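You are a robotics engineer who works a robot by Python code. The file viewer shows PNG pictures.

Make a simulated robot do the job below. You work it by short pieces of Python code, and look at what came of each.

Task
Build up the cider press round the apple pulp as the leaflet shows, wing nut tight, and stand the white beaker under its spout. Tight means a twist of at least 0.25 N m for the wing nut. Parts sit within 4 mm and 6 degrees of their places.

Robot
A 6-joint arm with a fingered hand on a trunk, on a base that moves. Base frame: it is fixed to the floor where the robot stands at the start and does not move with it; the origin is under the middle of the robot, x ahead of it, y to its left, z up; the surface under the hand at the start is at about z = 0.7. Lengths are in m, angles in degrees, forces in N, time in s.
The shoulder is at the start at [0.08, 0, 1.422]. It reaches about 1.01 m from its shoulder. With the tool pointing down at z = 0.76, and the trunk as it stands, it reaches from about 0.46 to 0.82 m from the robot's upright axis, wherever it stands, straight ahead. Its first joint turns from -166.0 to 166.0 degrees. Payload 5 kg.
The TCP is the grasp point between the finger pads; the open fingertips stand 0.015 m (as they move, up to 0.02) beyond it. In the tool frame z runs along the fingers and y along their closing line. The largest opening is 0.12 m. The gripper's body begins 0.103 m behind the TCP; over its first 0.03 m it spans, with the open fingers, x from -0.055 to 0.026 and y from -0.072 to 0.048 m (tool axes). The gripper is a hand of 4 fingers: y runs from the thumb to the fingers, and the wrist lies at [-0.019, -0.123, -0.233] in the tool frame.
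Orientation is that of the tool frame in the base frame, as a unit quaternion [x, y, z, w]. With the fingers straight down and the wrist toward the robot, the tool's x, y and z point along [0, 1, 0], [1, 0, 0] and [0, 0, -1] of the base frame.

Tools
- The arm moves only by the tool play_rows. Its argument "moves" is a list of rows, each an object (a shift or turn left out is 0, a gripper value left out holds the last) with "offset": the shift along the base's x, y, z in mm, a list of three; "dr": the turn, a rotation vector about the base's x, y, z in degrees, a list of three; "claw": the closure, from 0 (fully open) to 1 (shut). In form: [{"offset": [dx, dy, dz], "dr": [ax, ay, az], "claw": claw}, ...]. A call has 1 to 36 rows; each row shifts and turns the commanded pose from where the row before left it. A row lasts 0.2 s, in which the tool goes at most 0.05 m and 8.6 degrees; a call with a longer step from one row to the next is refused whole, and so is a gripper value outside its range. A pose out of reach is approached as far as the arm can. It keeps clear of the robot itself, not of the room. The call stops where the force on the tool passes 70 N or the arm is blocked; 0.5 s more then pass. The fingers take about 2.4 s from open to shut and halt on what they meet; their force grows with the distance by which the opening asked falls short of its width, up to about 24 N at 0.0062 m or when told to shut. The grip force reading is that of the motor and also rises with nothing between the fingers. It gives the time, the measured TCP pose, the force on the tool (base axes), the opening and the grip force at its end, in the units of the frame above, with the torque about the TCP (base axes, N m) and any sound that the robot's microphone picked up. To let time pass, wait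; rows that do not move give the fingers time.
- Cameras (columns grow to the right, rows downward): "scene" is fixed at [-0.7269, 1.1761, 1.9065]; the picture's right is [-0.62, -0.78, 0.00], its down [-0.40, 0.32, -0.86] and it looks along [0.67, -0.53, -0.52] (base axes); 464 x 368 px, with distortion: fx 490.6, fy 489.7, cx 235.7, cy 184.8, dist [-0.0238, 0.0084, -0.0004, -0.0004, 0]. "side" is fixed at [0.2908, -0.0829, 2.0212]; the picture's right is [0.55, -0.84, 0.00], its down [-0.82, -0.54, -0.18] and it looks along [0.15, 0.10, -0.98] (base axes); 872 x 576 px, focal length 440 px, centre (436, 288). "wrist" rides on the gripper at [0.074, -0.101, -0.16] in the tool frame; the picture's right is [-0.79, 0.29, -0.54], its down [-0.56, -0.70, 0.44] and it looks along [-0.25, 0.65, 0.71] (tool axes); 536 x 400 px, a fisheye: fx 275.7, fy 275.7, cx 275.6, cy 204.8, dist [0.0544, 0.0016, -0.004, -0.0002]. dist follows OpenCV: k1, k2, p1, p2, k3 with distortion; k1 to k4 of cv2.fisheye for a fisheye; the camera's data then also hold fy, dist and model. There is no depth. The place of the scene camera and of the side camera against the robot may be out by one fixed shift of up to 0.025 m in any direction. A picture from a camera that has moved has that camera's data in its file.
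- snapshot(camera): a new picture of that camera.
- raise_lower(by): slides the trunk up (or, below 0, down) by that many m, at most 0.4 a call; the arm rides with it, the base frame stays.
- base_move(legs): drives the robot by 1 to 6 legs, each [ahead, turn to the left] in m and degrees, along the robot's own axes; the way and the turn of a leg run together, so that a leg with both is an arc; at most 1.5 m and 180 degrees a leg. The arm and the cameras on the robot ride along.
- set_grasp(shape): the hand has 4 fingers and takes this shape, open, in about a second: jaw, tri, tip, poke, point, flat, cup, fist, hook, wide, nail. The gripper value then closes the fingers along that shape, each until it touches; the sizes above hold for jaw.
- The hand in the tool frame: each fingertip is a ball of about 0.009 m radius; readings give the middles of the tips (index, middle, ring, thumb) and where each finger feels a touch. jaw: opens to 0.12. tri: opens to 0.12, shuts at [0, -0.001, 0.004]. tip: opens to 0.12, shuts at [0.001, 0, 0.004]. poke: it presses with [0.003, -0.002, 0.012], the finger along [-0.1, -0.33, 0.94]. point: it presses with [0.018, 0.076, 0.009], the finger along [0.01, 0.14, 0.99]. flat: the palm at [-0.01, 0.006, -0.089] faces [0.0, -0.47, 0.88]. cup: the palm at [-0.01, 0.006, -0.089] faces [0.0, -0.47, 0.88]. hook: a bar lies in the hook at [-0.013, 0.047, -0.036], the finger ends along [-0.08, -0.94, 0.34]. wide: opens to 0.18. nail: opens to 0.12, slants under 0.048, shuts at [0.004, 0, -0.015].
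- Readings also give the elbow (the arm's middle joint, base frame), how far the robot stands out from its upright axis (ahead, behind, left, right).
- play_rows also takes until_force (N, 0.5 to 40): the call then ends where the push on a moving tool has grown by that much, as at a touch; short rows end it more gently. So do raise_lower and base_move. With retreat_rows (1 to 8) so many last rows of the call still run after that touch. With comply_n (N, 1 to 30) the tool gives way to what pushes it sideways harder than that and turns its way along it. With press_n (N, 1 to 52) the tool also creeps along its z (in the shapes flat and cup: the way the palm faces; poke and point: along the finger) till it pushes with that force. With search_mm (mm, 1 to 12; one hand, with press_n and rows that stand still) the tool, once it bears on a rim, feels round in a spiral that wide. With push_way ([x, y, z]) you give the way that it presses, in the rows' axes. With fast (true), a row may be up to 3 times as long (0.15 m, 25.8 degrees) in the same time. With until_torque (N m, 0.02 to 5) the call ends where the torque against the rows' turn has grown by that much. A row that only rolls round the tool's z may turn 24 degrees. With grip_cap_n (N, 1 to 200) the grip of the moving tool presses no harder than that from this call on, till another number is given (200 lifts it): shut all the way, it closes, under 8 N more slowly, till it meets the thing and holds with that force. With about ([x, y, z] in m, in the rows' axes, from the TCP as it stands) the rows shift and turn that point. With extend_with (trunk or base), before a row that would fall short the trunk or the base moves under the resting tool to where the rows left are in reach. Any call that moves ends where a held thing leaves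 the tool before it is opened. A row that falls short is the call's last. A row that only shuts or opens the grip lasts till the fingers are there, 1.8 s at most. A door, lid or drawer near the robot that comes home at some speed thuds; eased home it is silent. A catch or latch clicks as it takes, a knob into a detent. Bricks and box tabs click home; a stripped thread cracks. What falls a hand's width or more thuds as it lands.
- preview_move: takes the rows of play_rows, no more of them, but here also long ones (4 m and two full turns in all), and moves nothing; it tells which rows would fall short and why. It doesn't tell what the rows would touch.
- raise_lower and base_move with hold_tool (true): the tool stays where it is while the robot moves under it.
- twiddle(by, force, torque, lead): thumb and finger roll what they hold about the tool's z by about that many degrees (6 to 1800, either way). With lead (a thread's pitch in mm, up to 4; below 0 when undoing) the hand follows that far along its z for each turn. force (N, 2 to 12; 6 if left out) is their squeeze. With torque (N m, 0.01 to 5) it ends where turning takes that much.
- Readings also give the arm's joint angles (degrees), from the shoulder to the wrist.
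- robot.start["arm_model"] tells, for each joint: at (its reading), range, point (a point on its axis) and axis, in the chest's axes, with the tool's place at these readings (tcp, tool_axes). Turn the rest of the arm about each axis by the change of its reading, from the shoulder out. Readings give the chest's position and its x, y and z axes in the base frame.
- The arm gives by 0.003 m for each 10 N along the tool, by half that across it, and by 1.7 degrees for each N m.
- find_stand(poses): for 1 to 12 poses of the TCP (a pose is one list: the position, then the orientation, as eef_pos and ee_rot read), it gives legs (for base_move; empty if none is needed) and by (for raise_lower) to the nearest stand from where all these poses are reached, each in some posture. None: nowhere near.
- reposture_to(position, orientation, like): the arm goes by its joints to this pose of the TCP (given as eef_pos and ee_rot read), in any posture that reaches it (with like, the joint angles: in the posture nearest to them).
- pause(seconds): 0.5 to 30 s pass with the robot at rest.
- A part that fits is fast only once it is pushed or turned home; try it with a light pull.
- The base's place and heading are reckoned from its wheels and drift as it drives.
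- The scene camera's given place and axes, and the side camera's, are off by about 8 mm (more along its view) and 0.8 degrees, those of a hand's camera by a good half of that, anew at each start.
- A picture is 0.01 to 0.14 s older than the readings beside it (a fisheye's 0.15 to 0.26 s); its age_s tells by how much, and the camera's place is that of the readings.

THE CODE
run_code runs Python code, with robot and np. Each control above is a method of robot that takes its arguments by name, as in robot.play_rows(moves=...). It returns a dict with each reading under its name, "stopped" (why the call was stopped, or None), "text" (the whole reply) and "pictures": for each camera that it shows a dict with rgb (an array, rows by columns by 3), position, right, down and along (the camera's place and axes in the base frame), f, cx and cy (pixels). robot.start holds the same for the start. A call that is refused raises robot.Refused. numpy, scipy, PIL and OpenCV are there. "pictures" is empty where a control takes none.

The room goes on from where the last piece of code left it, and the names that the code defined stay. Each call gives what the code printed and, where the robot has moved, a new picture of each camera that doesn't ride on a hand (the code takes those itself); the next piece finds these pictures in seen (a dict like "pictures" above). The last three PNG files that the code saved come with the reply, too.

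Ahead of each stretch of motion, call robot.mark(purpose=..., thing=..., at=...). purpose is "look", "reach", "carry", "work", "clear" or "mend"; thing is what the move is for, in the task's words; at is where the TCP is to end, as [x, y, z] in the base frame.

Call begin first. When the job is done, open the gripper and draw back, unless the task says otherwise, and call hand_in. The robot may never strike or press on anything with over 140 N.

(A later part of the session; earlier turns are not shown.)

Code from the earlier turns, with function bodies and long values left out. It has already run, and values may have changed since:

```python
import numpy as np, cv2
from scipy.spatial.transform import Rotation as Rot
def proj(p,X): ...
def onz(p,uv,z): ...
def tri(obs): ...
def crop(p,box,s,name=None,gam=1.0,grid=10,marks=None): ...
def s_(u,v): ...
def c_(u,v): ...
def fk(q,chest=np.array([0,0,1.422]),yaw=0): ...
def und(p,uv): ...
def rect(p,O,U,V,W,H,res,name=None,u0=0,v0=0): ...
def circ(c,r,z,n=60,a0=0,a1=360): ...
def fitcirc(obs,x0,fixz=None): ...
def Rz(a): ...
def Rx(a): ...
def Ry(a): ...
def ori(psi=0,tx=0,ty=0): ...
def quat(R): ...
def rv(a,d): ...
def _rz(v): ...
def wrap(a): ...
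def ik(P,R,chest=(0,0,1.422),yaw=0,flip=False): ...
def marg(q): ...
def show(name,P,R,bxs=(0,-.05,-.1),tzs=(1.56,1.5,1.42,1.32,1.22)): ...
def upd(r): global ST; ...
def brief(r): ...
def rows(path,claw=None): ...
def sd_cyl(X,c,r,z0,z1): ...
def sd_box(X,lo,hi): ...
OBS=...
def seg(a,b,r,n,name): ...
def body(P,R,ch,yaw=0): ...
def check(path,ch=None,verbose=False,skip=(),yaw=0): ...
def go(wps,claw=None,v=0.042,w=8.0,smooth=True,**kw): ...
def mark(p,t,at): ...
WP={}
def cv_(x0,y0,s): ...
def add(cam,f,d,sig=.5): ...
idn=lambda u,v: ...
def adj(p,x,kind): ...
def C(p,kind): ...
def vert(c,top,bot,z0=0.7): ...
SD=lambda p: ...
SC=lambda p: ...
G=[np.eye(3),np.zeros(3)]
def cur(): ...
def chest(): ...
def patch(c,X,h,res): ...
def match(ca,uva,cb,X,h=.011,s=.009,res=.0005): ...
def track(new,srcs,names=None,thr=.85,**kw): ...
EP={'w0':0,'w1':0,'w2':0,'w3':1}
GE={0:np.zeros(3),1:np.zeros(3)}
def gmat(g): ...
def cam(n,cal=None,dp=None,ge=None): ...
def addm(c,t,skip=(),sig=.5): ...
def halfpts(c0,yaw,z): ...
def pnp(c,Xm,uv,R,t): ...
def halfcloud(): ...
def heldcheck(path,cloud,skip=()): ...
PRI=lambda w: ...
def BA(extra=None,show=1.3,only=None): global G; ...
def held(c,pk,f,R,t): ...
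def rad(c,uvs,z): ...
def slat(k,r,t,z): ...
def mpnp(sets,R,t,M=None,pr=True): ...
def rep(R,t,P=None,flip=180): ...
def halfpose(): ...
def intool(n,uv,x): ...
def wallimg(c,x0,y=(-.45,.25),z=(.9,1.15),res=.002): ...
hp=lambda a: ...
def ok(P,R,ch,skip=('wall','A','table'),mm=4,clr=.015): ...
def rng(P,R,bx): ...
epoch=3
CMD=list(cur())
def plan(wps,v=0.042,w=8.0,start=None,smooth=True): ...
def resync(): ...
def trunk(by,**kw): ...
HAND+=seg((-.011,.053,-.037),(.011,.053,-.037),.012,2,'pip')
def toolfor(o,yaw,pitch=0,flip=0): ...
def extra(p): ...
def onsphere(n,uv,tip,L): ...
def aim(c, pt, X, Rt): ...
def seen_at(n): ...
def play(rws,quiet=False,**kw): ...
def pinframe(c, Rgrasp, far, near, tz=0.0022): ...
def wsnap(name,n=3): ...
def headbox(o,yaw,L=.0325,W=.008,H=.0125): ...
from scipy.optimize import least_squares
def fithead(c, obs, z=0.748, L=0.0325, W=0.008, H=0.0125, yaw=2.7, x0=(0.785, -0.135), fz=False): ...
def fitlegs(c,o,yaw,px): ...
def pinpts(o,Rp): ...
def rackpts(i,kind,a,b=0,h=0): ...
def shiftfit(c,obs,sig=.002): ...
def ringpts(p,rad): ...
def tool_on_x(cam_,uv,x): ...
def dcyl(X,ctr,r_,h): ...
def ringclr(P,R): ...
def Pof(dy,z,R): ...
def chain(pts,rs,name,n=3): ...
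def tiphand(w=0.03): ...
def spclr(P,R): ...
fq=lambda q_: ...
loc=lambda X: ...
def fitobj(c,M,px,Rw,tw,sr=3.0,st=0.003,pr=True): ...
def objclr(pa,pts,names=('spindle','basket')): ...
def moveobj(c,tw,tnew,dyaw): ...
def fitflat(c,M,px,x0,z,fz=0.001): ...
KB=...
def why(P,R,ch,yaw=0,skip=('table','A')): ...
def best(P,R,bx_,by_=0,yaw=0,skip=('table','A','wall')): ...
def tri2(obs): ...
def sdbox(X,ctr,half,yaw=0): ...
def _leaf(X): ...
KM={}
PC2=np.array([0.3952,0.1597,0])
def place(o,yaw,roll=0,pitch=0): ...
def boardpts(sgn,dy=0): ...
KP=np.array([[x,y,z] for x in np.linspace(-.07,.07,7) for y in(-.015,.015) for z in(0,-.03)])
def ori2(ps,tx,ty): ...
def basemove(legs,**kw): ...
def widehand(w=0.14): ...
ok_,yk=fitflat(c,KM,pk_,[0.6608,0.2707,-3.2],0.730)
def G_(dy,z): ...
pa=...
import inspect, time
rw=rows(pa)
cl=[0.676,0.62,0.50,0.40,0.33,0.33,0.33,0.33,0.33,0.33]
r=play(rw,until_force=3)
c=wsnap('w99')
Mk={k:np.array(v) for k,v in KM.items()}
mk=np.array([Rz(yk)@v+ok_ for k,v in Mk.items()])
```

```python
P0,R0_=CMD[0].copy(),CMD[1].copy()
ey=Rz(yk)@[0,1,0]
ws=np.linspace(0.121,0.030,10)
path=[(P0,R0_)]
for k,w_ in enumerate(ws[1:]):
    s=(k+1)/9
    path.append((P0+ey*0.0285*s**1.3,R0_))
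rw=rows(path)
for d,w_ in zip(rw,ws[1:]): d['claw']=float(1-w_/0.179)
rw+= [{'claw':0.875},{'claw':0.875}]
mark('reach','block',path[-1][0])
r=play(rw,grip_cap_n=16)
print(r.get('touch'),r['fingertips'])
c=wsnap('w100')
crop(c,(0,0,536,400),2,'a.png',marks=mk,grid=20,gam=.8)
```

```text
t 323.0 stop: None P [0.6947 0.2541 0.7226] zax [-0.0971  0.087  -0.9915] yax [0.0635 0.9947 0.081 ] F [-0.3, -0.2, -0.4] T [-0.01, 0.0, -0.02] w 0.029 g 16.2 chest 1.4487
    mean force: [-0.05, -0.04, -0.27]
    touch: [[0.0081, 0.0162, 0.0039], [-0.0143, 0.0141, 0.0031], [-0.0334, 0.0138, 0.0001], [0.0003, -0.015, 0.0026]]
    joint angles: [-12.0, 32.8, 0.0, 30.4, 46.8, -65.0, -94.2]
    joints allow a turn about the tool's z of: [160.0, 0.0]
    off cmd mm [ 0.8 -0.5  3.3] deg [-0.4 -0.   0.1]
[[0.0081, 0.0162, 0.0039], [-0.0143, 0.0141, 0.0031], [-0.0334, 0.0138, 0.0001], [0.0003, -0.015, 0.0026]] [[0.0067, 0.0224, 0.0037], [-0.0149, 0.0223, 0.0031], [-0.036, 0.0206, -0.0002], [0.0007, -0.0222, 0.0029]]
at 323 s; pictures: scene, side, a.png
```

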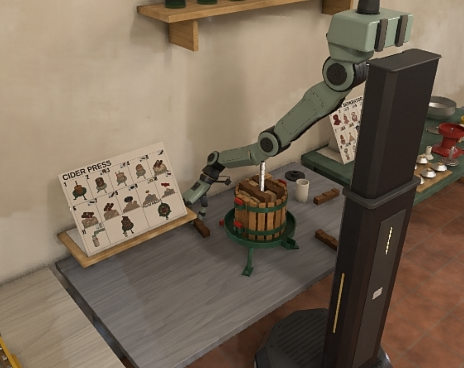

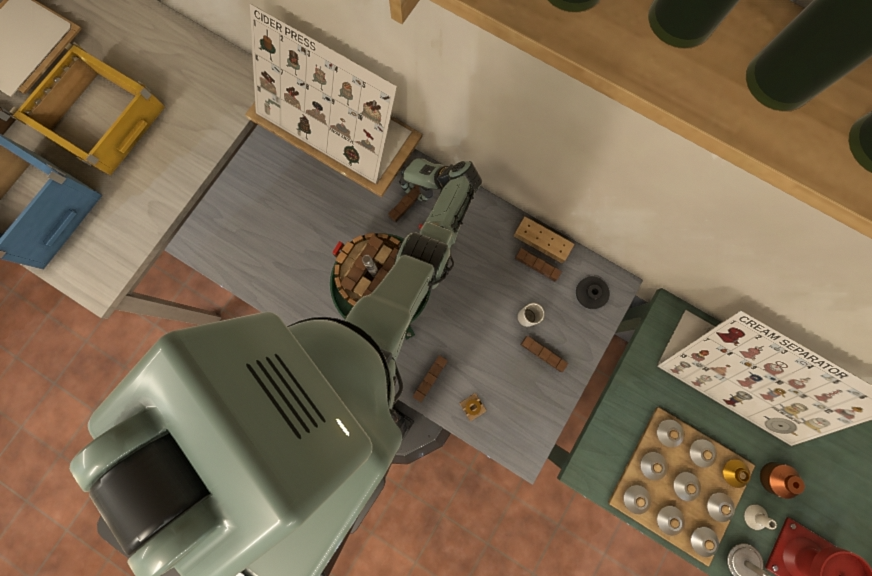

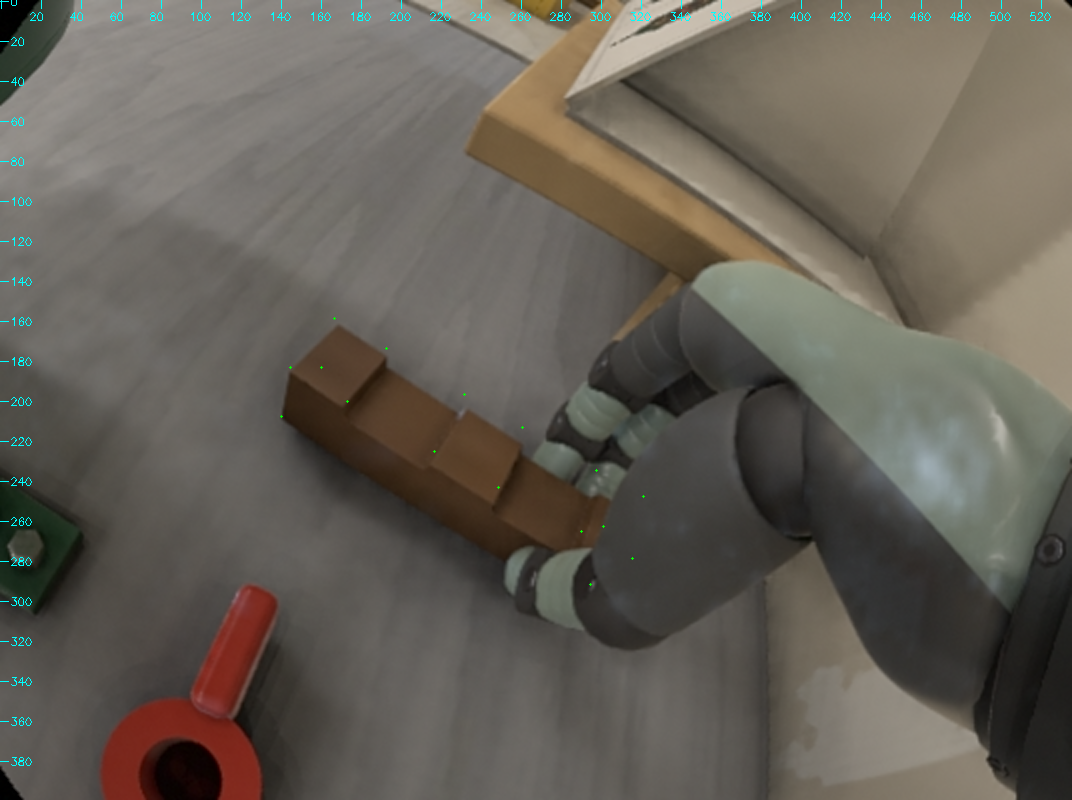

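```python
crop(c,(130,150,320,300),6,'a.png',gam=.6)
print(OBS.keys(), KB.shape if hasattr(KB,'shape') else KB, KP.shape if hasattr(KP,'shape') else KP)
```

```text
dict_keys(['spindle', 'pulp', 'tray', 'wall', 'shelf', 'leaflet', 'table', 'beaker', 'basket', 'ledge', 'stack']) {'K1': (0.7105, -0.179, 92), 'K2': (0.492, -0.331, 88.7), 'K3': (0.319, -0.377, 3.9), 'K4': (0.366, -0.0305, 4.5), 'K5': (0.2535, -0.095, 0.4), 'K6': (0.6608, 0.2707, -3.2)} (28, 3)
at 323 s; pictures: a.png
```

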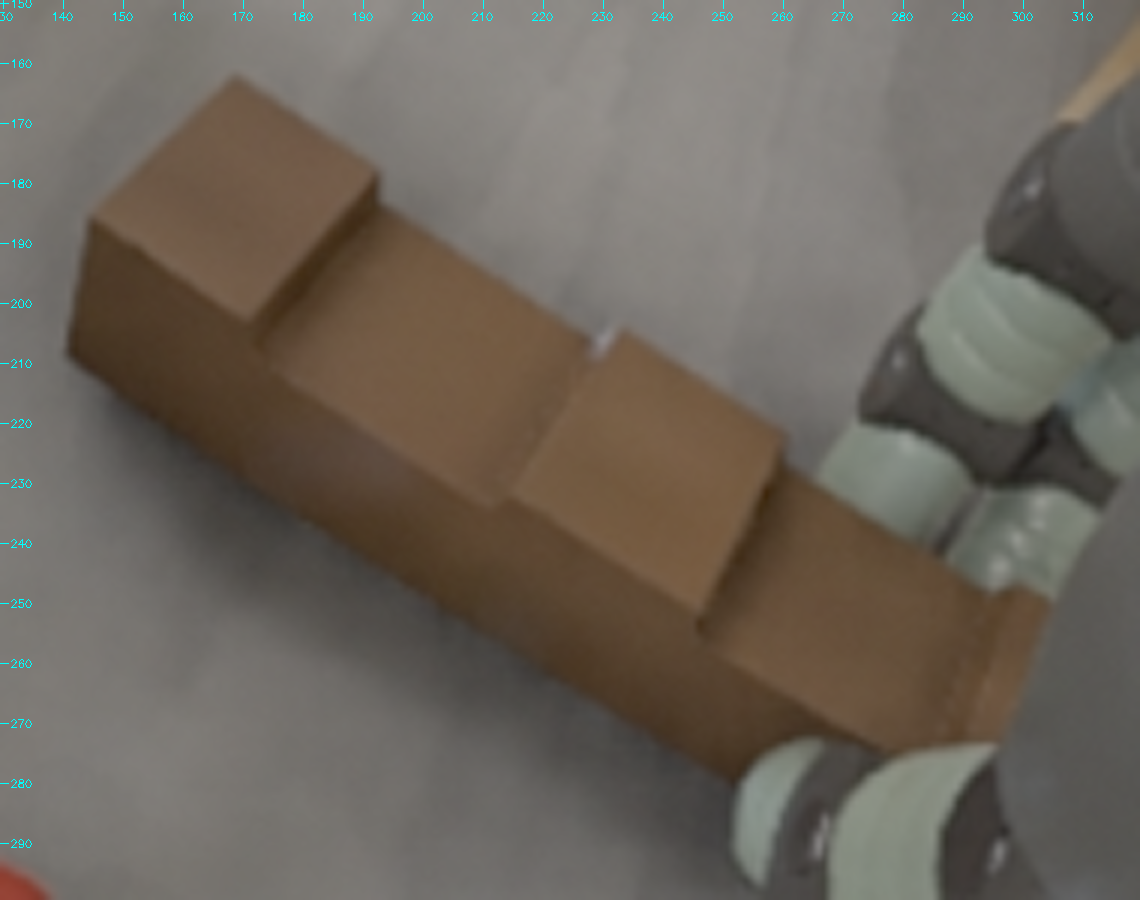

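```python
px={'NL':(169.0,161.7),'NR':(144.5,185.7),'oL':(192.7,177.8),'oR':(171.0,203.2),'nL':(233.5,204.2),'nR':(215.0,231.8),'mL':(260.3,222.0),'mR':(246.7,251.5),'NRb':(140.5,208.5)}
Rw,tw=fitobj(c,KM,px,Rz(yk),np.array([0.658,0.26,0.73]))
trel=c['R'].T@(tw-c['P']); Rrel=c['R'].T@Rw
print(trel,Rot.from_matrix(Rrel).as_euler('xyz',degrees=True))
HAND[:]=widehand(0.03)
# final pose L2 front: block x axis (F end) -> -y
for nm,off in (('front',-0.03),):
    o=np.r_[np.array(PC2)[:2]+(Rz(1.9)@[off,0,0])[:2],1.025]
    Pf,Rf=place(o,1.9-90); print(Pf,Rf[:,2],Rf[:,1],spclr(Pf,Rf))
    for b in (0.05,0.0,-0.04,-0.0675,-0.08,-0.1,-0.13): print(b,rng(Pf,Rf,b),rng(Pf+[0,-.03,.04],Rf,b))
print(PC2)
```

```text
pos [0.6594 0.2639 0.7291] rpy [ 0.28  0.3  -7.14] res [-0.1 -0.2 -0.1 -0.5  1.2  0.3  0.8  0.6 -1.1 -0.9 -0.7 -0.2  0.9 -0.1 -0.3  0.3 -0.6  0.6]
[ 0.0372  0.0052 -0.0033] [ 176.0502    5.8313 -176.5712]
[0.364  0.1218 1.0177] [ 0.0651  0.1038 -0.9925] [0.9929 0.0925 0.0748] (np.float64(9.2), 'index')
0.05    --        --    
0.0    --        --    
-0.04    --        --    
-0.0675 1.46-1.48    --    
-0.08 1.46-1.52 1.50-1.52
-0.1 1.44-1.56 1.48-1.56
-0.13 1.38-1.56 1.44-1.56
[0.3952 0.1597 0.    ]
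at 323 s; pictures: none, as the robot has not moved
```

```python
T_={'K5':((0.2535-0.036,-0.095,0.72),ori2(90,-3,5)),'K5b':((0.2535+0.036,-0.095,0.72),ori2(90,-3,5)),
'K2':((0.492,-0.331,0.7225),ori2(-91,0,0)),'K1':((0.7105,-0.179,0.7225),ori2(-88,0,0)),'K1t':((0.7105,-0.179,0.7225),ori2(-88,8,0)),
'plate':((0.731,-0.36,0.715),ori2(-25,0,0)),'plate0':((0.731,-0.36,0.715),ori2(0,0,0)),'washer':((0.253,-0.239,0.72),ori2(45,0,0)),
'nut':((0.6167,0.1324,0.72),ori2(70,0,0)),'L3R':((0.396,0.13,1.044),ori2(2,0,0)),'L3L':((0.394,0.19,1.044),ori2(2,0,0)),'L2b':((0.424,0.197,1.018),ori2(2,0,0)),
'top0':((0.395,0.16,1.13),ori2(0,0,0)),'top25':((0.395,0.16,1.13),ori2(25,0,0)),'top60':((0.395,0.16,1.13),ori2(60,0,0)),'top-30':((0.395,0.16,1.13),ori2(-30,0,0))}
HAND[:]=widehand(0.03)
for k,(P,R) in T_.items(): print('%-7s'%k,[rng(P,R,b) for b in (-0.08,-0.1,-0.12,-0.15,-0.2)])
```

```text
K5      ['1.46-1.56', '1.44-1.56', '1.44-1.56', '1.42-1.56', '1.40-1.54']
K5b     ['1.42-1.56', '1.42-1.56', '1.40-1.54', '1.40-1.52', '1.36-1.48']
K2      ['1.10-1.48', '1.08-1.46', '1.08-1.44', '1.06-1.42', '1.00-1.34']
K1      ['1.10-1.24', '1.06-1.18', '1.00-1.12', '   --    ', '   --    ']
K1t     ['1.00-1.24', '1.00-1.18', '1.00-1.10', '   --    ', '   --    ']
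plate   ['1.00-1.22', '1.00-1.18', '1.00-1.10', '   --    ', '   --    ']
plate0  ['1.00-1.16', '1.00-1.08', '   --    ', '   --    ', '   --    ']
washer  ['1.32-1.56', '1.32-1.56', '1.30-1.56', '1.28-1.56', '1.24-1.54']
nut     ['1.40-1.40', '1.38-1.38', '   --    ', '   --    ', '   --    ']
L3R     ['1.42-1.56', '1.42-1.56', '1.42-1.56', '1.40-1.56', '1.38-1.56']
L3L     ['1.42-1.56', '1.42-1.56', '1.42-1.56', '1.40-1.56', '1.38-1.56']
L2b     ['1.40-1.56', '1.38-1.56', '1.38-1.56', '1.36-1.56', '1.34-1.56']
top0    ['1.52-1.56', '1.50-1.56', '1.50-1.56', '1.50-1.56', '1.46-1.56']
top25   ['1.50-1.56', '1.50-1.56', '1.50-1.56', '1.48-1.56', '1.46-1.56']
top60   ['1.54-1.56', '1.54-1.56', '1.52-1.56', '1.52-1.56', '1.50-1.56']
top-30  ['   --    ', '1.56-1.56', '1.56-1.56', '1.54-1.56', '1.52-1.56']
at 323 s; pictures: none, as the robot has not moved
```

```python
P0,R0_=CMD[0].copy(),CMD[1].copy()
W1=(np.array([0.70,0.04,0.985]),ori2(50,-4,5))
pa=plan([(P0+[0,-0.012,0.014],R0_,.010),(P0+[0,-0.04,0.04],R0_,.022),(P0+[0.002,-0.085,0.11],ori2(80,-5,5)),W1])
check(pa); print(objclr(pa,KP,('spindle','basket','ledge','tray')))
for P,R in pa[:7]: print(np.round(P,3),why(P,R,chest()))
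W2=(W1[0]+[-0.218,0,0.06],W1[1]); ch2=chest()+[-0.218,0,0.06]
for s in np.linspace(0,1,6): print(why(W1[0]+[-0.218*s,0,0.06],W1[1],chest()+[-0.218*s,0,0.06]),objclr([(W1[0]+[-0.218*s,0,0.06],W1[1])],KP))
pb=plan([((0.41,0.045,1.045),ori2(25,-4,5)),(Pf+[-0.004,-0.03,0.022],Rf),(Pf+[-0.002,0,0.016],Rf,.02)],start=W2)
check(pb,ch2); print(objclr(pb,KP,('spindle','basket','stack')))
```

```text
rows 13 joint margin (np.float64(15.0), 13, array([  12.,   14.,    0.,  107.,   38., -100.,  -46.])) elbow (np.float64(0.214), np.float64(-0.022), 11) {'leaflet': (0.03, 'index', 1), 'table': (0.005, 'middle', 0), 'basket': (0.032, 'fore', 4), 'ledge': (0.012, 'index', 0), 'stack': (0.033, 'fore', 3)}
{'spindle': 0.1906, 'basket': 0.0985, 'ledge': 0.0698, 'tray': 0.0595}
[0.694 0.255 0.719] (27, 29, {'ledge': (12, 'index')})
[0.694 0.253 0.721] (29, 31, {'ledge': (13, 'middle')})
[0.694 0.248 0.727] (32, 34, {'ledge': (15, 'middle')})
[0.694 0.24  0.736] (38, 40, {'ledge': (17, 'middle')})
[0.694 0.226 0.749] (41, 46, {'ledge': (22, 'middle')})
[0.694 0.209 0.77 ] (37, 54, {})
[0.695 0.189 0.799] (32, 64, {})
(15, 107, {}) {'spindle': 0.2167, 'basket': 0.136}
(15, 107, {}) {'spindle': 0.1747, 'basket': 0.0971}
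(15, 107, {}) {'spindle': 0.1336, 'basket': 0.0631}
(15, 107, {}) {'spindle': 0.0947, 'basket': 0.0438}
(15, 107, {}) {'spindle': 0.0615, 'basket': 0.0431}
(15, 107, {}) {'spindle': 0.0305, 'basket': 0.0431}
rows 10 joint margin (np.float64(10.5), 8, array([-11., -13.,   0., 136.,   1., -82.,   7.])) elbow (np.float64(0.025), np.float64(-0.01), 8) {'spindle': (0.009, 'index', 10), 'basket': (0.041, 'middle', 10), 'stack': (0.021, 'middle', 10)}
{'spindle': 0.0008, 'basket': 0.033, 'stack': 0.012}
at 323 s; pictures: none, as the robot has not moved
```

```python
pb=plan([((0.405,0.035,1.045),ori2(18,-4,5)),(Pf+[-0.006,-0.055,0.024],Rf),(Pf+[-0.002,0,0.016],Rf,.025)],start=W2)
check(pb,ch2); print(objclr(pb,KP,('spindle','basket','stack')))
mark('carry','block',Pf)
r=play(rows(pa))
print(r.get('touch'))
if not r['stopped'] and r['grip_width']>0.025:
    trunk(0.06)
    r=basemove([[-0.218,0]])
    print(r.get('touch'))
c=wsnap('w101'); print(c['P'],c['Pr'],CMD[0])
crop(c,(0,0,536,400),2,'a.png',grid=20,gam=.8)
```

```text
rows 10 joint margin (np.float64(10.0), 7, array([ -3., -13.,   0., 137.,   7., -83.,  -0.])) elbow (np.float64(0.021), np.float64(-0.01), 8) {'spindle': (0.009, 'index', 10), 'basket': (0.041, 'middle', 10), 'stack': (0.021, 'middle', 10)}
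{'spindle': 0.003, 'basket': 0.033, 'stack': 0.012}
t 326.1 stop: None P [0.7002 0.0395 0.9899] zax [-0.023   0.0999 -0.9947] yax [0.6436 0.7629 0.0617] F [0.5, -0.6, -0.7] T [-0.04, 0.0, -0.01] w 0.0274 g 15.5 chest 1.4487
    touch: [[0.0083, 0.0164, 0.0044], [-0.0144, 0.0142, 0.0034], [-0.0326, 0.0126, -0.0001], [0.0003, -0.015, 0.0036]]
    joint angles: [11.5, 14.8, 0.0, 107.2, 37.9, -100.9, -45.6]
    joints allow a turn about the tool's z of: [110.0, -30.0]
    off cmd mm [ 0.2 -0.5  4.9] deg [-0.5  0.1  0.2]
[[0.0083, 0.0164, 0.0044], [-0.0144, 0.0142, 0.0034], [-0.0326, 0.0126, -0.0001], [0.0003, -0.015, 0.0036]]
t 327.4 stop: None P [0.7004 0.0412 1.0484] zax [-0.025   0.1006 -0.9946] yax [0.6422 0.7641 0.0611] F [0.6, -0.1, -0.1] T [-0.04, -0.01, 0.0] w 0.0274 g 16.0 chest 1.5087
    touch: [[0.0082, 0.0156, 0.0038], [-0.0142, 0.0149, 0.0041], [-0.0336, 0.013, 0.0001], [-0.0003, -0.0154, 0.0031]]
    joint angles: [11.5, 14.8, 0.0, 107.1, 37.9, -100.9, -45.6]
    off cmd mm [0.4 1.2 3.4]
t 329.0 stop: None P [0.4793 0.0425 1.0513] zax [-0.0204  0.1011 -0.9947] yax [0.6435 0.7627 0.0643] F [-0.1, 0.8, -0.5] T [0.0, -0.05, 0.0] w 0.0274 g 16.3 chest 1.5087
    touch: [[0.0085, 0.0153, 0.0047], [-0.0142, 0.0136, 0.0024], [-0.0328, 0.0133, 0.0005], [-0.0002, -0.0147, 0.0032]]
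    joint angles: [11.6, 14.7, 0.0, 107.3, 37.9, -100.9, -45.7]
    base [-0.0964, 0.0002, 0.2] chest [-0.1005  0.0043  1.5087]
[[0.0085, 0.0153, 0.0047], [-0.0142, 0.0136, 0.0024], [-0.0328, 0.0133, 0.0005], [-0.0002, -0.0147, 0.0032]]
[0.4798 0.0435 1.0522] [0.4793 0.0425 1.0513] [0.4789 0.0414 1.0479]
at 329 s; pictures: scene, side, a.png
```

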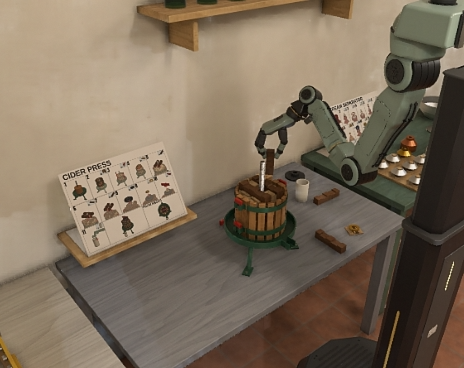

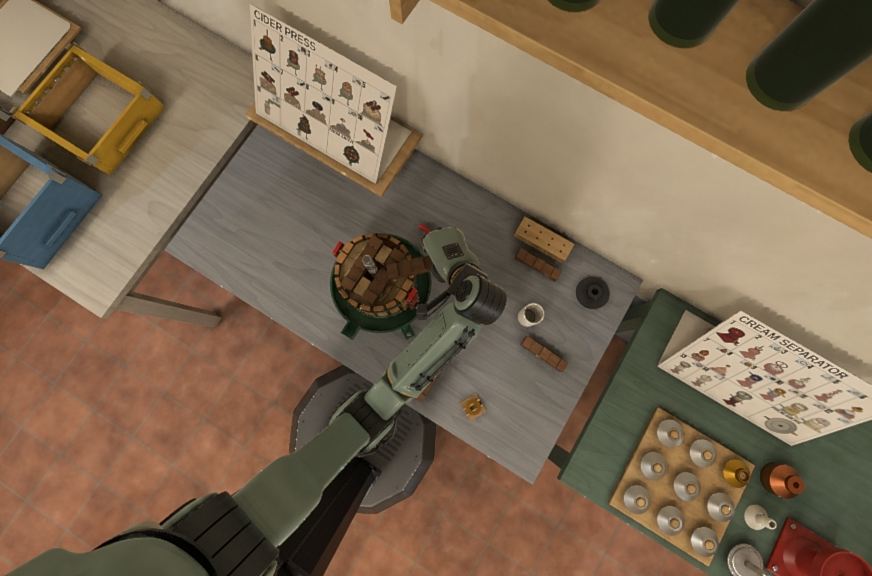

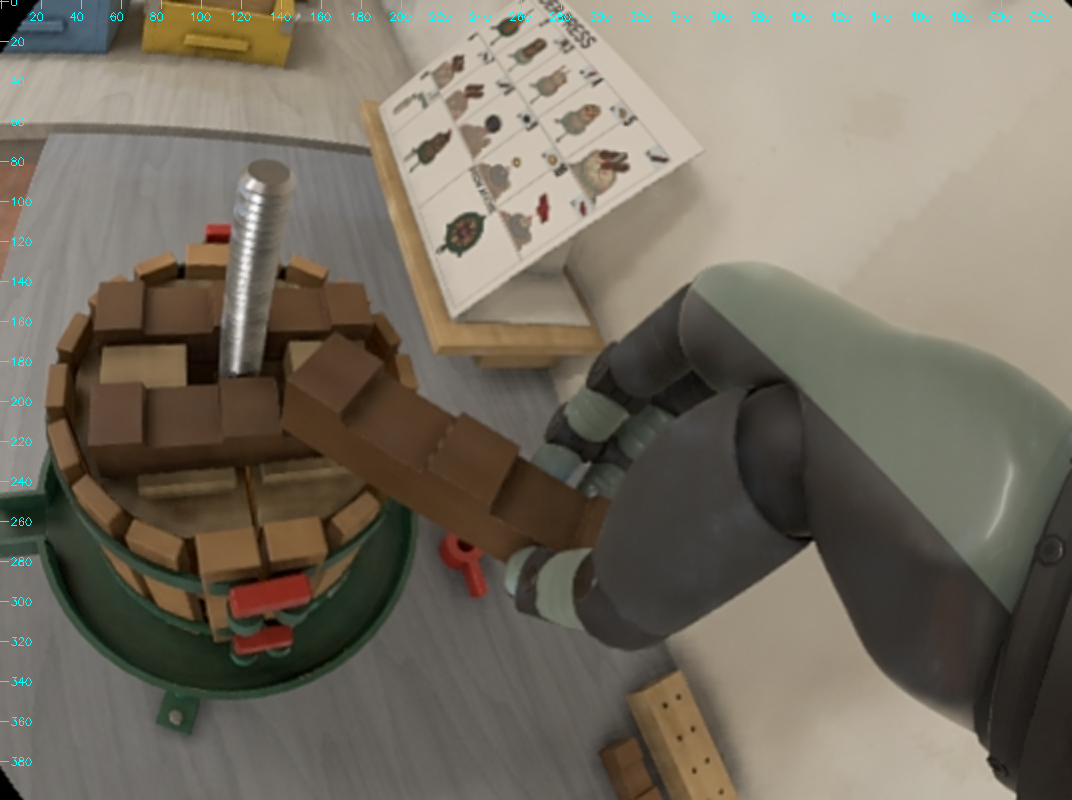

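```python
L1R=np.array([0.3972,0.1295,0.999]);L1L=np.array([0.3945,0.1897,0.999])
mk=np.array([Rz(1.5)@v+o for o in (L1R,L1L) for k,v in KM.items() if 'b' not in k]+[[PC2[0],PC2[1],1.096]])
crop(c,(30,70,210,250),6,'a.png',gam=.6,marks=mk)
crop(c,(130,150,320,300),6,'b.png',gam=.6,marks=np.array([c['P']+c['R']@(trel+Rrel@v) for v in KM.values()]))
```

```text
at 329 s; pictures: a.png, b.png
```

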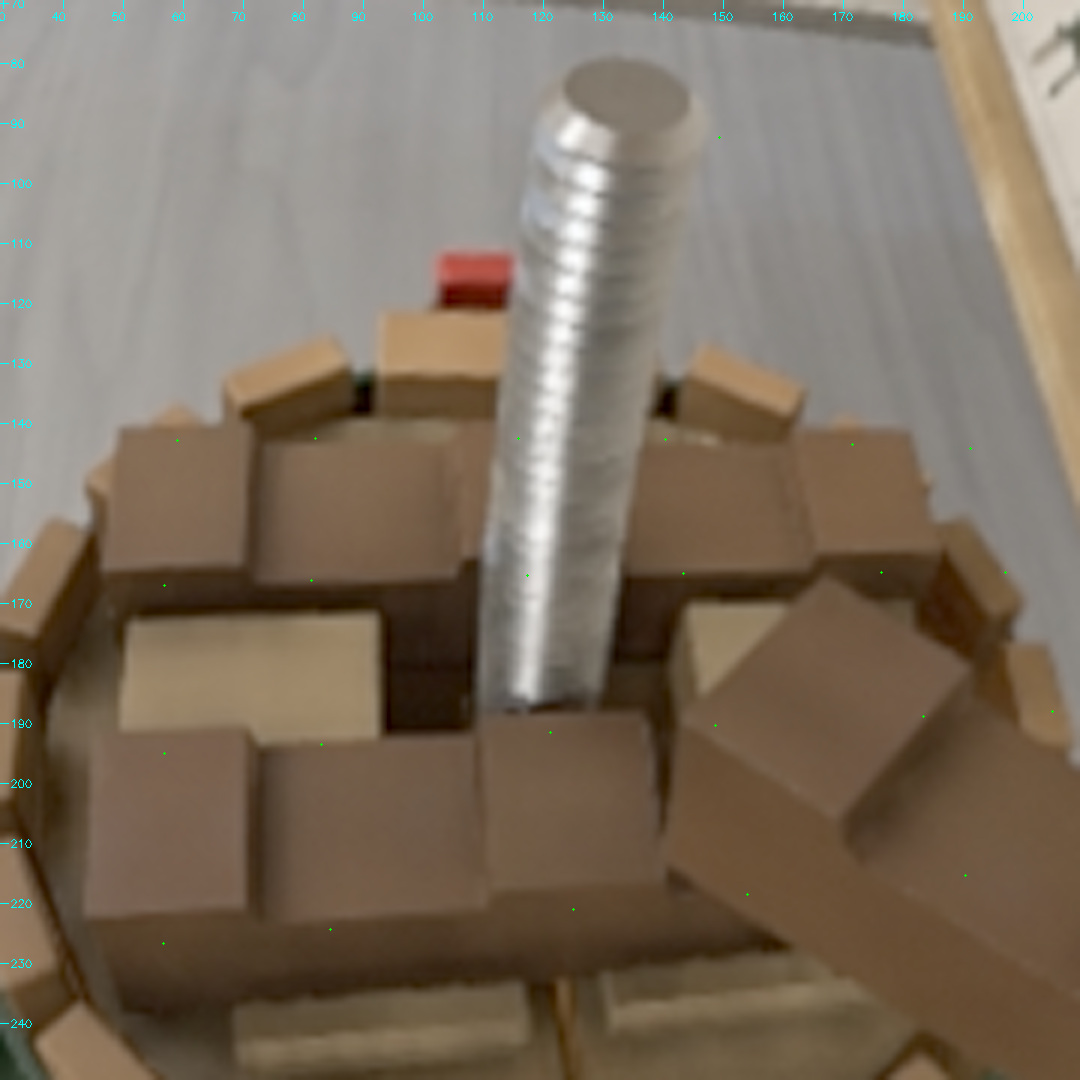

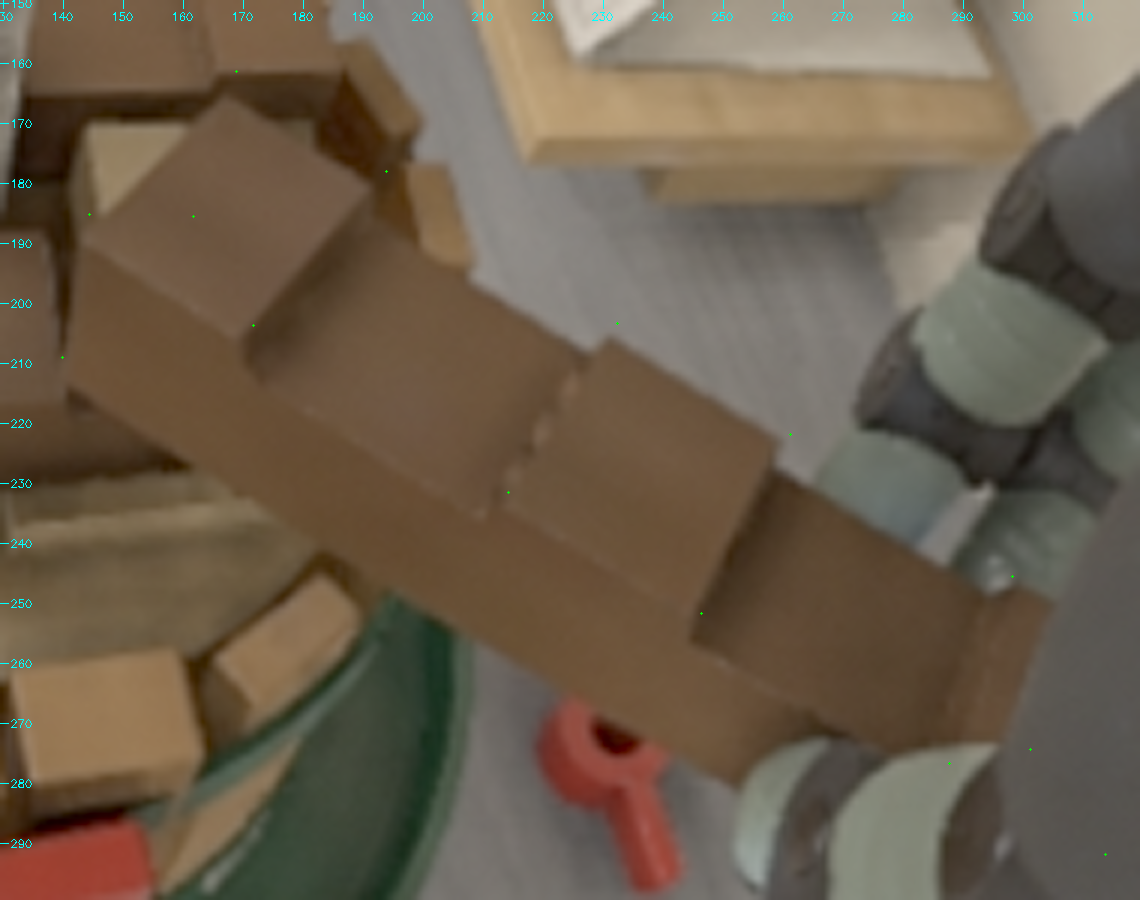

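```python
print(G)
pL={'NL':(49.3,140.8),'NR':(46.7,164.7),'oL':(71.5,140.3),'oR':(70.7,164.2),'FL':(181.5,141.2),'FR':(186.2,161.3),'fL':(161.7,140.8),'fR':(165.3,161.7)}
pR={'NL':(45.7,191.7),'NR':(43.7,222.5),'oL':(71.2,190.8),'oR':(70.8,220.8),'nL':(109.2,189.0),'nR':(110.8,218.3),'mL':(137.5,188),'mR':(140.3,216.2)}
X=np.array([Rz(1.5)@KM[k]+L1L for k in pL]+[Rz(1.5)@KM[k]+L1R for k in pR]+[[PC2[0],PC2[1],1.096]])
U=np.array(list(pL.values())+list(pR.values())+[(133.8,85.5)])
s=least_squares(lambda p:np.r_[(proj(c,(Rz(p[3])@(X-PC2).T).T+PC2+p[:3]/1000)-U).ravel()/.6,p[2]/2],np.zeros(4))
print(s.x,np.round(s.fun*.6,1))
fitflat(c,KM,pL,[0.386,0.19,1.5],0.999); fitflat(c,KM,pR,[0.388,0.13,1.5],0.999); print(onz(c,(133.8,85.5),1.096))
```

```text
[array([[ 1.    ,  0.0034,  0.    ],
       [-0.0034,  1.    , -0.    ],
       [-0.    ,  0.    ,  1.    ]]), array([-0.0012,  0.0035,  0.    ])]
[-10.8411   3.8019  -0.1778  -0.1139] [-0.5 -0.8 -0.8 -0.6  0.1 -0.6 -0.5 -0.9  0.1  0.3  0.6  0.8 -0.2 -0.   0.4  0.3 -0.9  0.1  0.1  0.7 -0.4 -0.4  0.5  0.3 -0.2 -0.5  1.1 -0.4 -0.7 -0.7  0.9
 -0.6 -0.   2.3 -0.1]
fit [ 0.384   0.194   2.0232 -0.0009] [-0.4 -0.  -0.3  0.2  0.3 -0.   0.  -0.4 -0.2 -0.   0.6  0.3 -0.4 -0.2  0.5  0. ]
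fit [ 0.3862  0.1331  0.3916 -0.0008] [-0.5 -0.4 -0.2  0.1 -0.2 -0.5  0.1  0.1 -0.  -0.   0.6  0.1 -0.6  0.2  0.5  0.3]
[[0.3844 0.166  1.096 ]]
at 329 s; pictures: none, as the robot has not moved
```

```python
print('nut',onz(c,(231.7,271.8),0.727),'ledge',onz(c,(216.5,171.5),0.82),onz(c,(218,176.5),0.803),'foot',onz(c,(87.5,358),0.708))
cprev=seen_at('w100'); print('prev ledge',onz(cprev,(242.5,55),0.82),onz(cprev,(232.5,76),0.803))
c9=seen_at('w99'); print('prev nut',onz(c9,(116,344),0.727))
```

```text
nut [[0.6046 0.1328 0.727 ]] ledge [[0.5888 0.3115 0.82  ]] [[0.5986 0.3121 0.803 ]] foot [[0.3135 0.0321 0.708 ]]
prev ledge [[0.6071 0.3076 0.82  ]] [[0.6067 0.3105 0.803 ]]
prev nut [[0.6166 0.1314 0.727 ]]
at 329 s; pictures: none, as the robot has not moved
```

```python
print(GE)
def newepoch(d,name=None):
    # d: shift to add so that measured things land on the map
    global epoch
    g=np.array(GE[epoch],float).copy(); g[0]+=d[0]; g[1]+=d[1]
    epoch+=1
    if isinstance(GE,dict): GE[epoch]=g
    else: GE.append(g)
    A,t=gmat(g); G[0]=A; G[1]=t; CMD[0]=CMD[0]+[d[0],d[1],0]
    if name: EP[name]=epoch; WP[name]['cmd']=(CMD[0].copy(),CMD[1].copy())
print(gmat(GE[3]))
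```

```text
{0: array([0., 0., 0.]), 1: array([ 0.0018,  0.0014, -0.0034]), 2: array([-0.0018,  0.0046, -0.0052]), 3: array([-0.0012,  0.0035, -0.0034])}
[array([[ 1.    ,  0.0034,  0.    ],
       [-0.0034,  1.    , -0.    ],
       [-0.    ,  0.    ,  1.    ]]), array([-0.0012,  0.0035,  0.    ])]
at 329 s; pictures: none, as the robot has not moved
```

```python
newepoch((0.0109,-0.0036),'w101'); c=seen_at('w101'); print(cur()[0],CMD[0],c['P'],chest())
px={'NL':(167.2,165.0),'NR':(142.8,189.2),'oL':(191.3,180.2),'oR':(170.0,205.8),'nL':(231.5,205.5),'nR':(213.7,233.7),'mL':(259.2,223.0),'mR':(245.2,252.8),'NRb':(140.2,213.7)}
Rw,tw=fitobj(c,KM,px,c['R']@Rrel,c['P']+c['R']@trel,st=0.0015)
trel=c['R'].T@(tw-c['P']); Rrel=c['R'].T@Rw
print(trel,Rot.from_matrix(Rrel).as_euler('xyz',degrees=True))
nF=(L1R+L1L)/2+Rz(1.5)@[-0.03,0,0]; print(nF, L1R+Rz(1)@[-.03,0,0], L1L+Rz(2)@[-.03,0,0])
o=np.r_[0.3655,0.1588,1.025]
Pf,Rf=place(o,2.4-90,0,0.8); print(Pf,Rf[:,2],Rf[:,1],spclr(Pf,Rf))
pb=plan([((0.41,0.03,1.048),ori2(15,-4,5)),(Pf+[-0.005,-0.06,0.026],Rf),(Pf+[-0.003,-0.0,0.016],Rf,.025)])
check(pb); print(objclr(pb,KP,('spindle','basket','stack')))
for P,R in pb: print(np.round(P,3),objclr([(P,R)],KP,('spindle','stack')))
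def mv(pa): return rows(pa)
print(robot.preview_move(moves=rows(pb))['text'])
```

```text
[0.4902 0.0389 1.0513] [0.4898 0.0378 1.0479] [0.4902 0.0389 1.0513] [-0.0896  0.0007  1.5087]
pos [0.4652 0.0669 1.0576] rpy [ -0.95  -2.81 -43.41] res [-0.2  0.1  0.1 -0.2  0.8  0.8  0.2  0.9 -0.6 -0.5 -0.7 -0.4  0.9 -0.1  0.2 -0.  -0.6 -0.6]
[ 0.0375  0.0056 -0.0029] [ 175.6513    7.6599 -176.9324]
[0.3659 0.1588 0.999 ] [0.3672 0.129  0.999 ] [0.3645 0.1887 0.999 ]
[0.364  0.1218 1.0163] [ 0.0689  0.1501 -0.9863] [0.9921 0.0935 0.0836] (np.float64(9.5), 'index')
rows 11 joint margin (np.float64(9.0), 8, array([ -2., -15.,   0., 138.,   9., -81.,   1.])) elbow (np.float64(0.008), np.float64(-0.01), 9) {'spindle': (0.01, 'index', 11), 'basket': (0.04, 'middle', 11), 'stack': (0.019, 'middle', 11)}
{'spindle': 0.0033, 'basket': 0.032, 'stack': 0.0114}
[0.49  0.038 1.048] {'spindle': 0.0365, 'stack': 0.0221}
[0.486 0.037 1.048] {'spindle': 0.0344, 'stack': 0.0221}
[0.473 0.036 1.048] {'spindle': 0.0287, 'stack': 0.0222}
[0.456 0.035 1.048] {'spindle': 0.0226, 'stack': 0.0222}
[0.44  0.033 1.048] {'spindle': 0.0182, 'stack': 0.0223}
[0.422 0.033 1.048] {'spindle': 0.0139, 'stack': 0.0224}
[0.399 0.039 1.046] {'spindle': 0.0033, 'stack': 0.0227}
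[0.376 0.055 1.044] {'spindle': 0.0033, 'stack': 0.0223}
[0.362 0.077 1.04 ] {'spindle': 0.0101, 'stack': 0.0194}
[0.36  0.099 1.036] {'spindle': 0.0104, 'stack': 0.0154}
[0.361 0.116 1.033] {'spindle': 0.0097, 'stack': 0.0126}
[0.361 0.122 1.032] {'spindle': 0.0087, 'stack': 0.0114}
every row is in reach
fingertips at the last pose, as now bent (base frame): [[0.375, 0.135, 1.032], [0.377, 0.112, 1.029], [0.378, 0.09, 1.03], [0.332, 0.122, 1.029]]
at 329 s; pictures: scene, side
```

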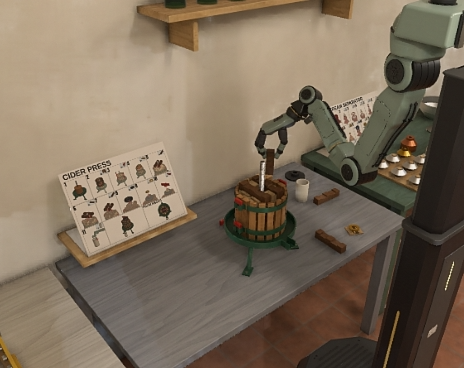

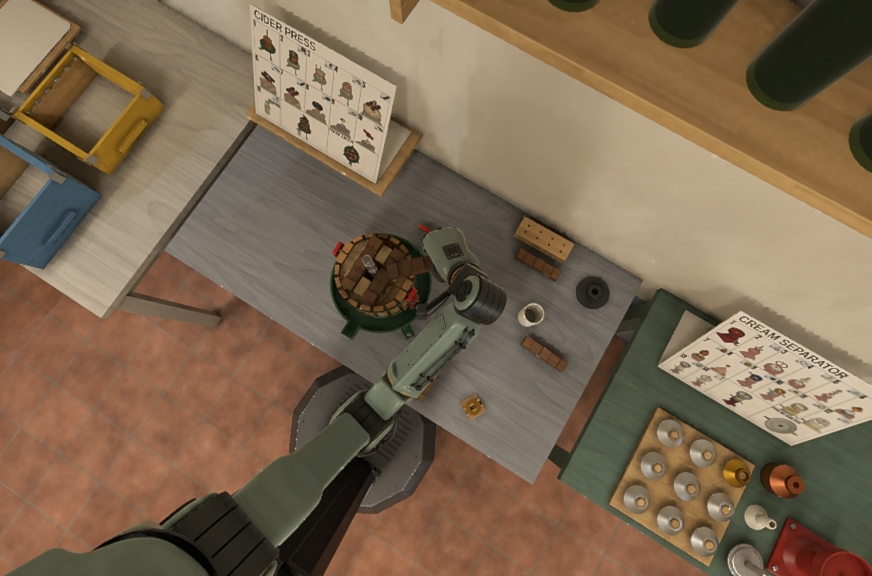

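```python
pb=plan([((0.385,0.018,1.048),ori2(16,-4,7)),(Pf+[-0.007,-0.07,0.026],Rf),(Pf+[-0.002,-0.0,0.013],Rf,.025)])
check(pb); oc=objclr(pb,KP,('spindle','basket','stack')); print(oc,[objclr([x],KP)['spindle'] for x in pb])
pv=robot.preview_move(moves=rows(pb))['text']; print(pv[:60])
if oc['spindle']>0.007 and 'every row' in pv:
    r=play(rows(pb)); c=wsnap('w102'); print(c['P'],c['Pr'],CMD[0])
    mk=np.array([Rz(1.5)@v+o_ for o_ in (L1R,L1L) for k,v in KM.items() if 'b' not in k]+[[PC2[0],PC2[1],1.096]])
    crop(c,(100,110,350,340),5,'a.png',gam=.6,marks=mk)
```

```text
rows 11 joint margin (np.float64(8.8), 8, array([ -2., -16.,   0., 138.,   9., -80.,   1.])) elbow (np.float64(0.004), np.float64(-0.003), 8) {'spindle': (0.01, 'index', 11), 'basket': (0.037, 'middle', 11), 'stack': (0.016, 'middle', 11)}
{'spindle': 0.0077, 'basket': 0.029, 'stack': 0.0084} [0.0365, 0.0339, 0.0273, 0.0217, 0.0206, 0.021, 0.0166, 0.0136, 0.0129, 0.0103, 0.009, 0.0077]
every row is in reach
fingertips at the last pose, as now be
t 331.7 stop: None P [0.3644 0.119  1.0289] zax [ 0.0573  0.1469 -0.9875] yax [0.9922 0.1017 0.0727] F [-0.4, 0.5, -0.4] T [0.0, 0.01, -0.03] w 0.0274 g 16.2 chest 1.5087
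    touch: [[0.0076, 0.0155, 0.0046], [-0.0144, 0.0141, 0.0034], [-0.0333, 0.0132, -0.0003], [-0.001, -0.0149, 0.0031]]
    joint angles: [-13.0, -14.7, 0.0, 136.0, 1.9, -79.5, 9.8]
    joints allow a turn about the tool's z of: [60.0, -90.0]
    off cmd mm [ 2.3 -2.7 -0.4] deg [-0.2  0.6  0.5]
[0.3642 0.1198 1.0289] [0.3644 0.119  1.0289] [0.362  0.1218 1.0293]
at 332 s; pictures: scene, side, a.png
```

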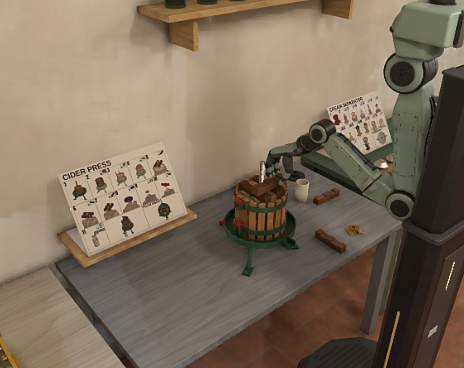

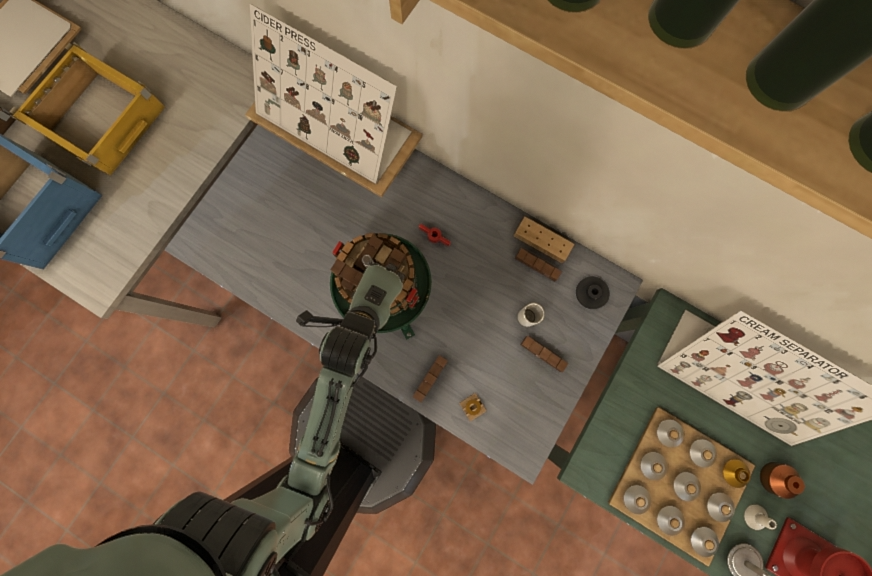

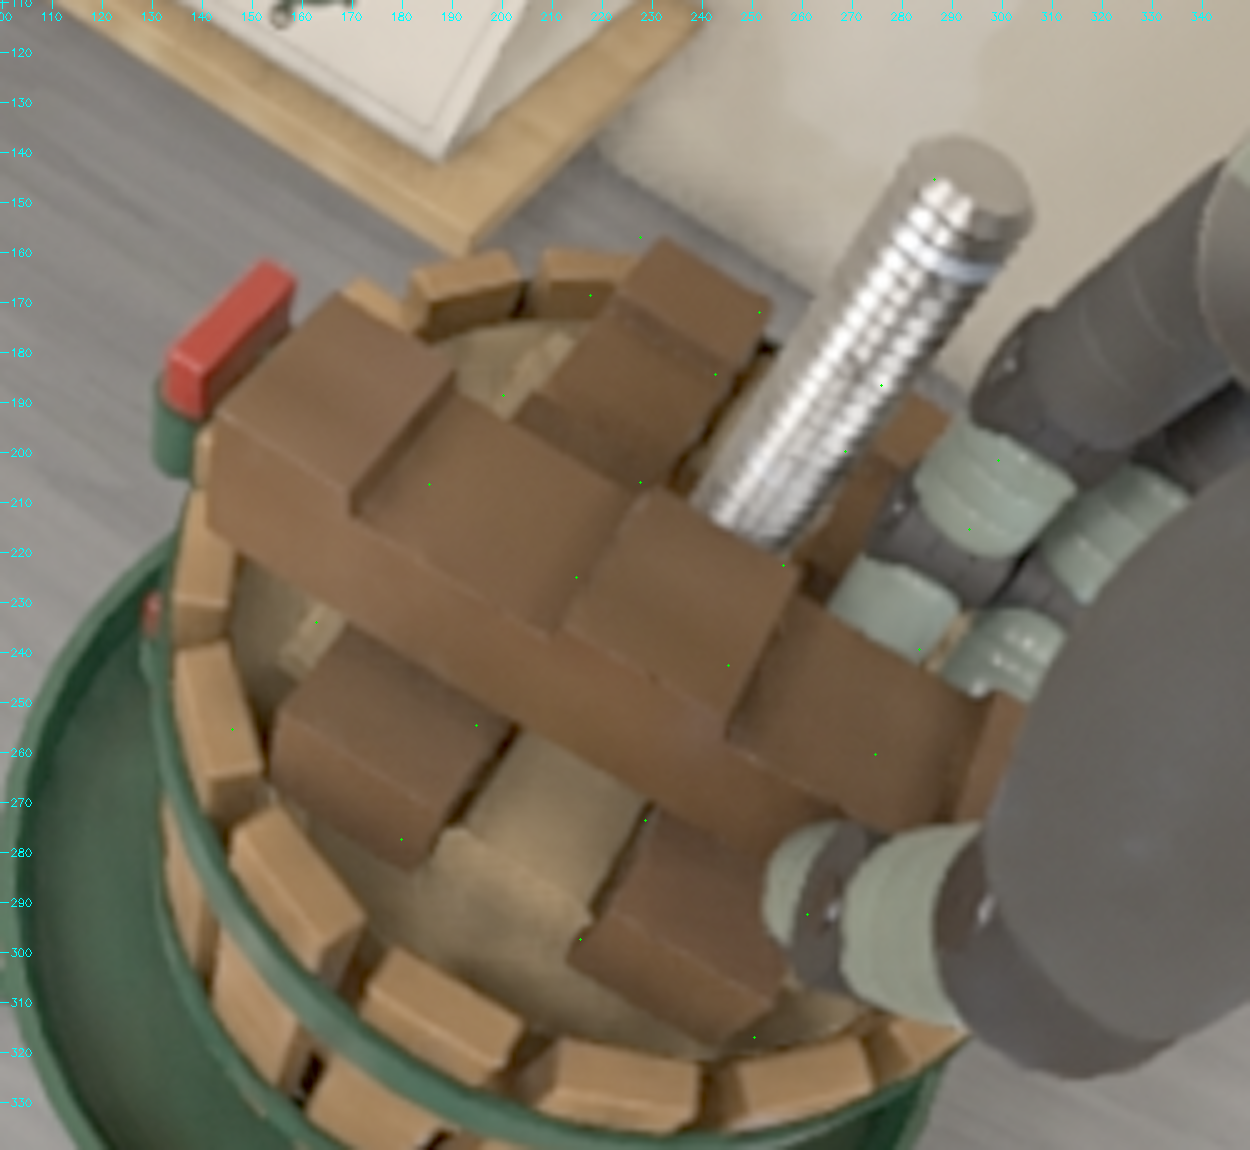

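```python
pL={'NL':(155.5,251.1),'NR':(187.7,272.5),'FL':(232.1,156.9),'FR':(254.1,169.9),'fL':(223.5,168.5),'fR':(246.5,183.1)}
pR={'NL':(220.3,289.1),'NR':(255.1,311.1)}
X=np.array([Rz(2.0)@KM[k]+L1L for k in pL]+[Rz(1.0)@KM[k]+L1R for k in pR]+[[PC2[0],PC2[1],1.096]])
U=np.array(list(pL.values())+list(pR.values())+[(293.1,145.1)])
s=least_squares(lambda p:np.r_[(proj(c,(Rz(p[3])@(X-PC2).T).T+PC2+p[:3]/1000)-U).ravel()/.6,p[2]/2],np.zeros(4))
print(s.x,np.round(s.fun*.6,1))
fitflat(c,KM,pL,[0.398,0.19,1.5],0.999); print([onz(c,u,.999) for u in pR.values()],[Rz(1.0)@KM[k]+L1R for k in pR]); print(onz(c,(293.1,145.1),1.096))
px={'NL':(166.9,167.9),'NR':(142.3,191.9),'oL':(190.7,183.9),'oR':(169.1,207.5),'nL':(230.5,206.1),'nR':(212.7,233.9),'mL':(259.3,223.5),'mR':(244.7,253.1),'NRb':(140.7,214.5)}
Rw,tw=fitobj(c,KM,px,c['R']@Rrel,c['P']+c['R']@trel,st=0.0015)
```

```text
[ 8.189  -2.6021 -2.6978 -0.3948] [-0.4 -0.   0.4 -0.3  0.2 -0.7  1.4  0.8 -0.8 -1.1  0.8 -0.3  1.1  1.9 -0.5 -0.7 -1.6 -0.1 -0.8]
fit [ 0.4024  0.1871  1.735  -0.0024] [-0.6  0.4  0.3  0.2 -0.  -0.7  1.2  0.8 -1.  -1.1  0.6 -0.3]
[array([[0.3347, 0.1428, 0.999 ]]), array([[0.3338, 0.1112, 0.999 ]])] [array([0.3269, 0.1433, 0.999 ]), array([0.3275, 0.1133, 0.999 ])]
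[[0.4001 0.1562 1.096 ]]
pos [0.3644 0.1569 1.0355] rpy [ -0.86  -1.23 -87.71] res [-0.3 -0.1  0.3 -0.7  0.8 -1.   0.4  0.7 -0.3 -0.  -0.7  0.1  0.3 -0.1 -0.1 -0.1 -0.3  1. ]
at 332 s; pictures: none, as the robot has not moved
```

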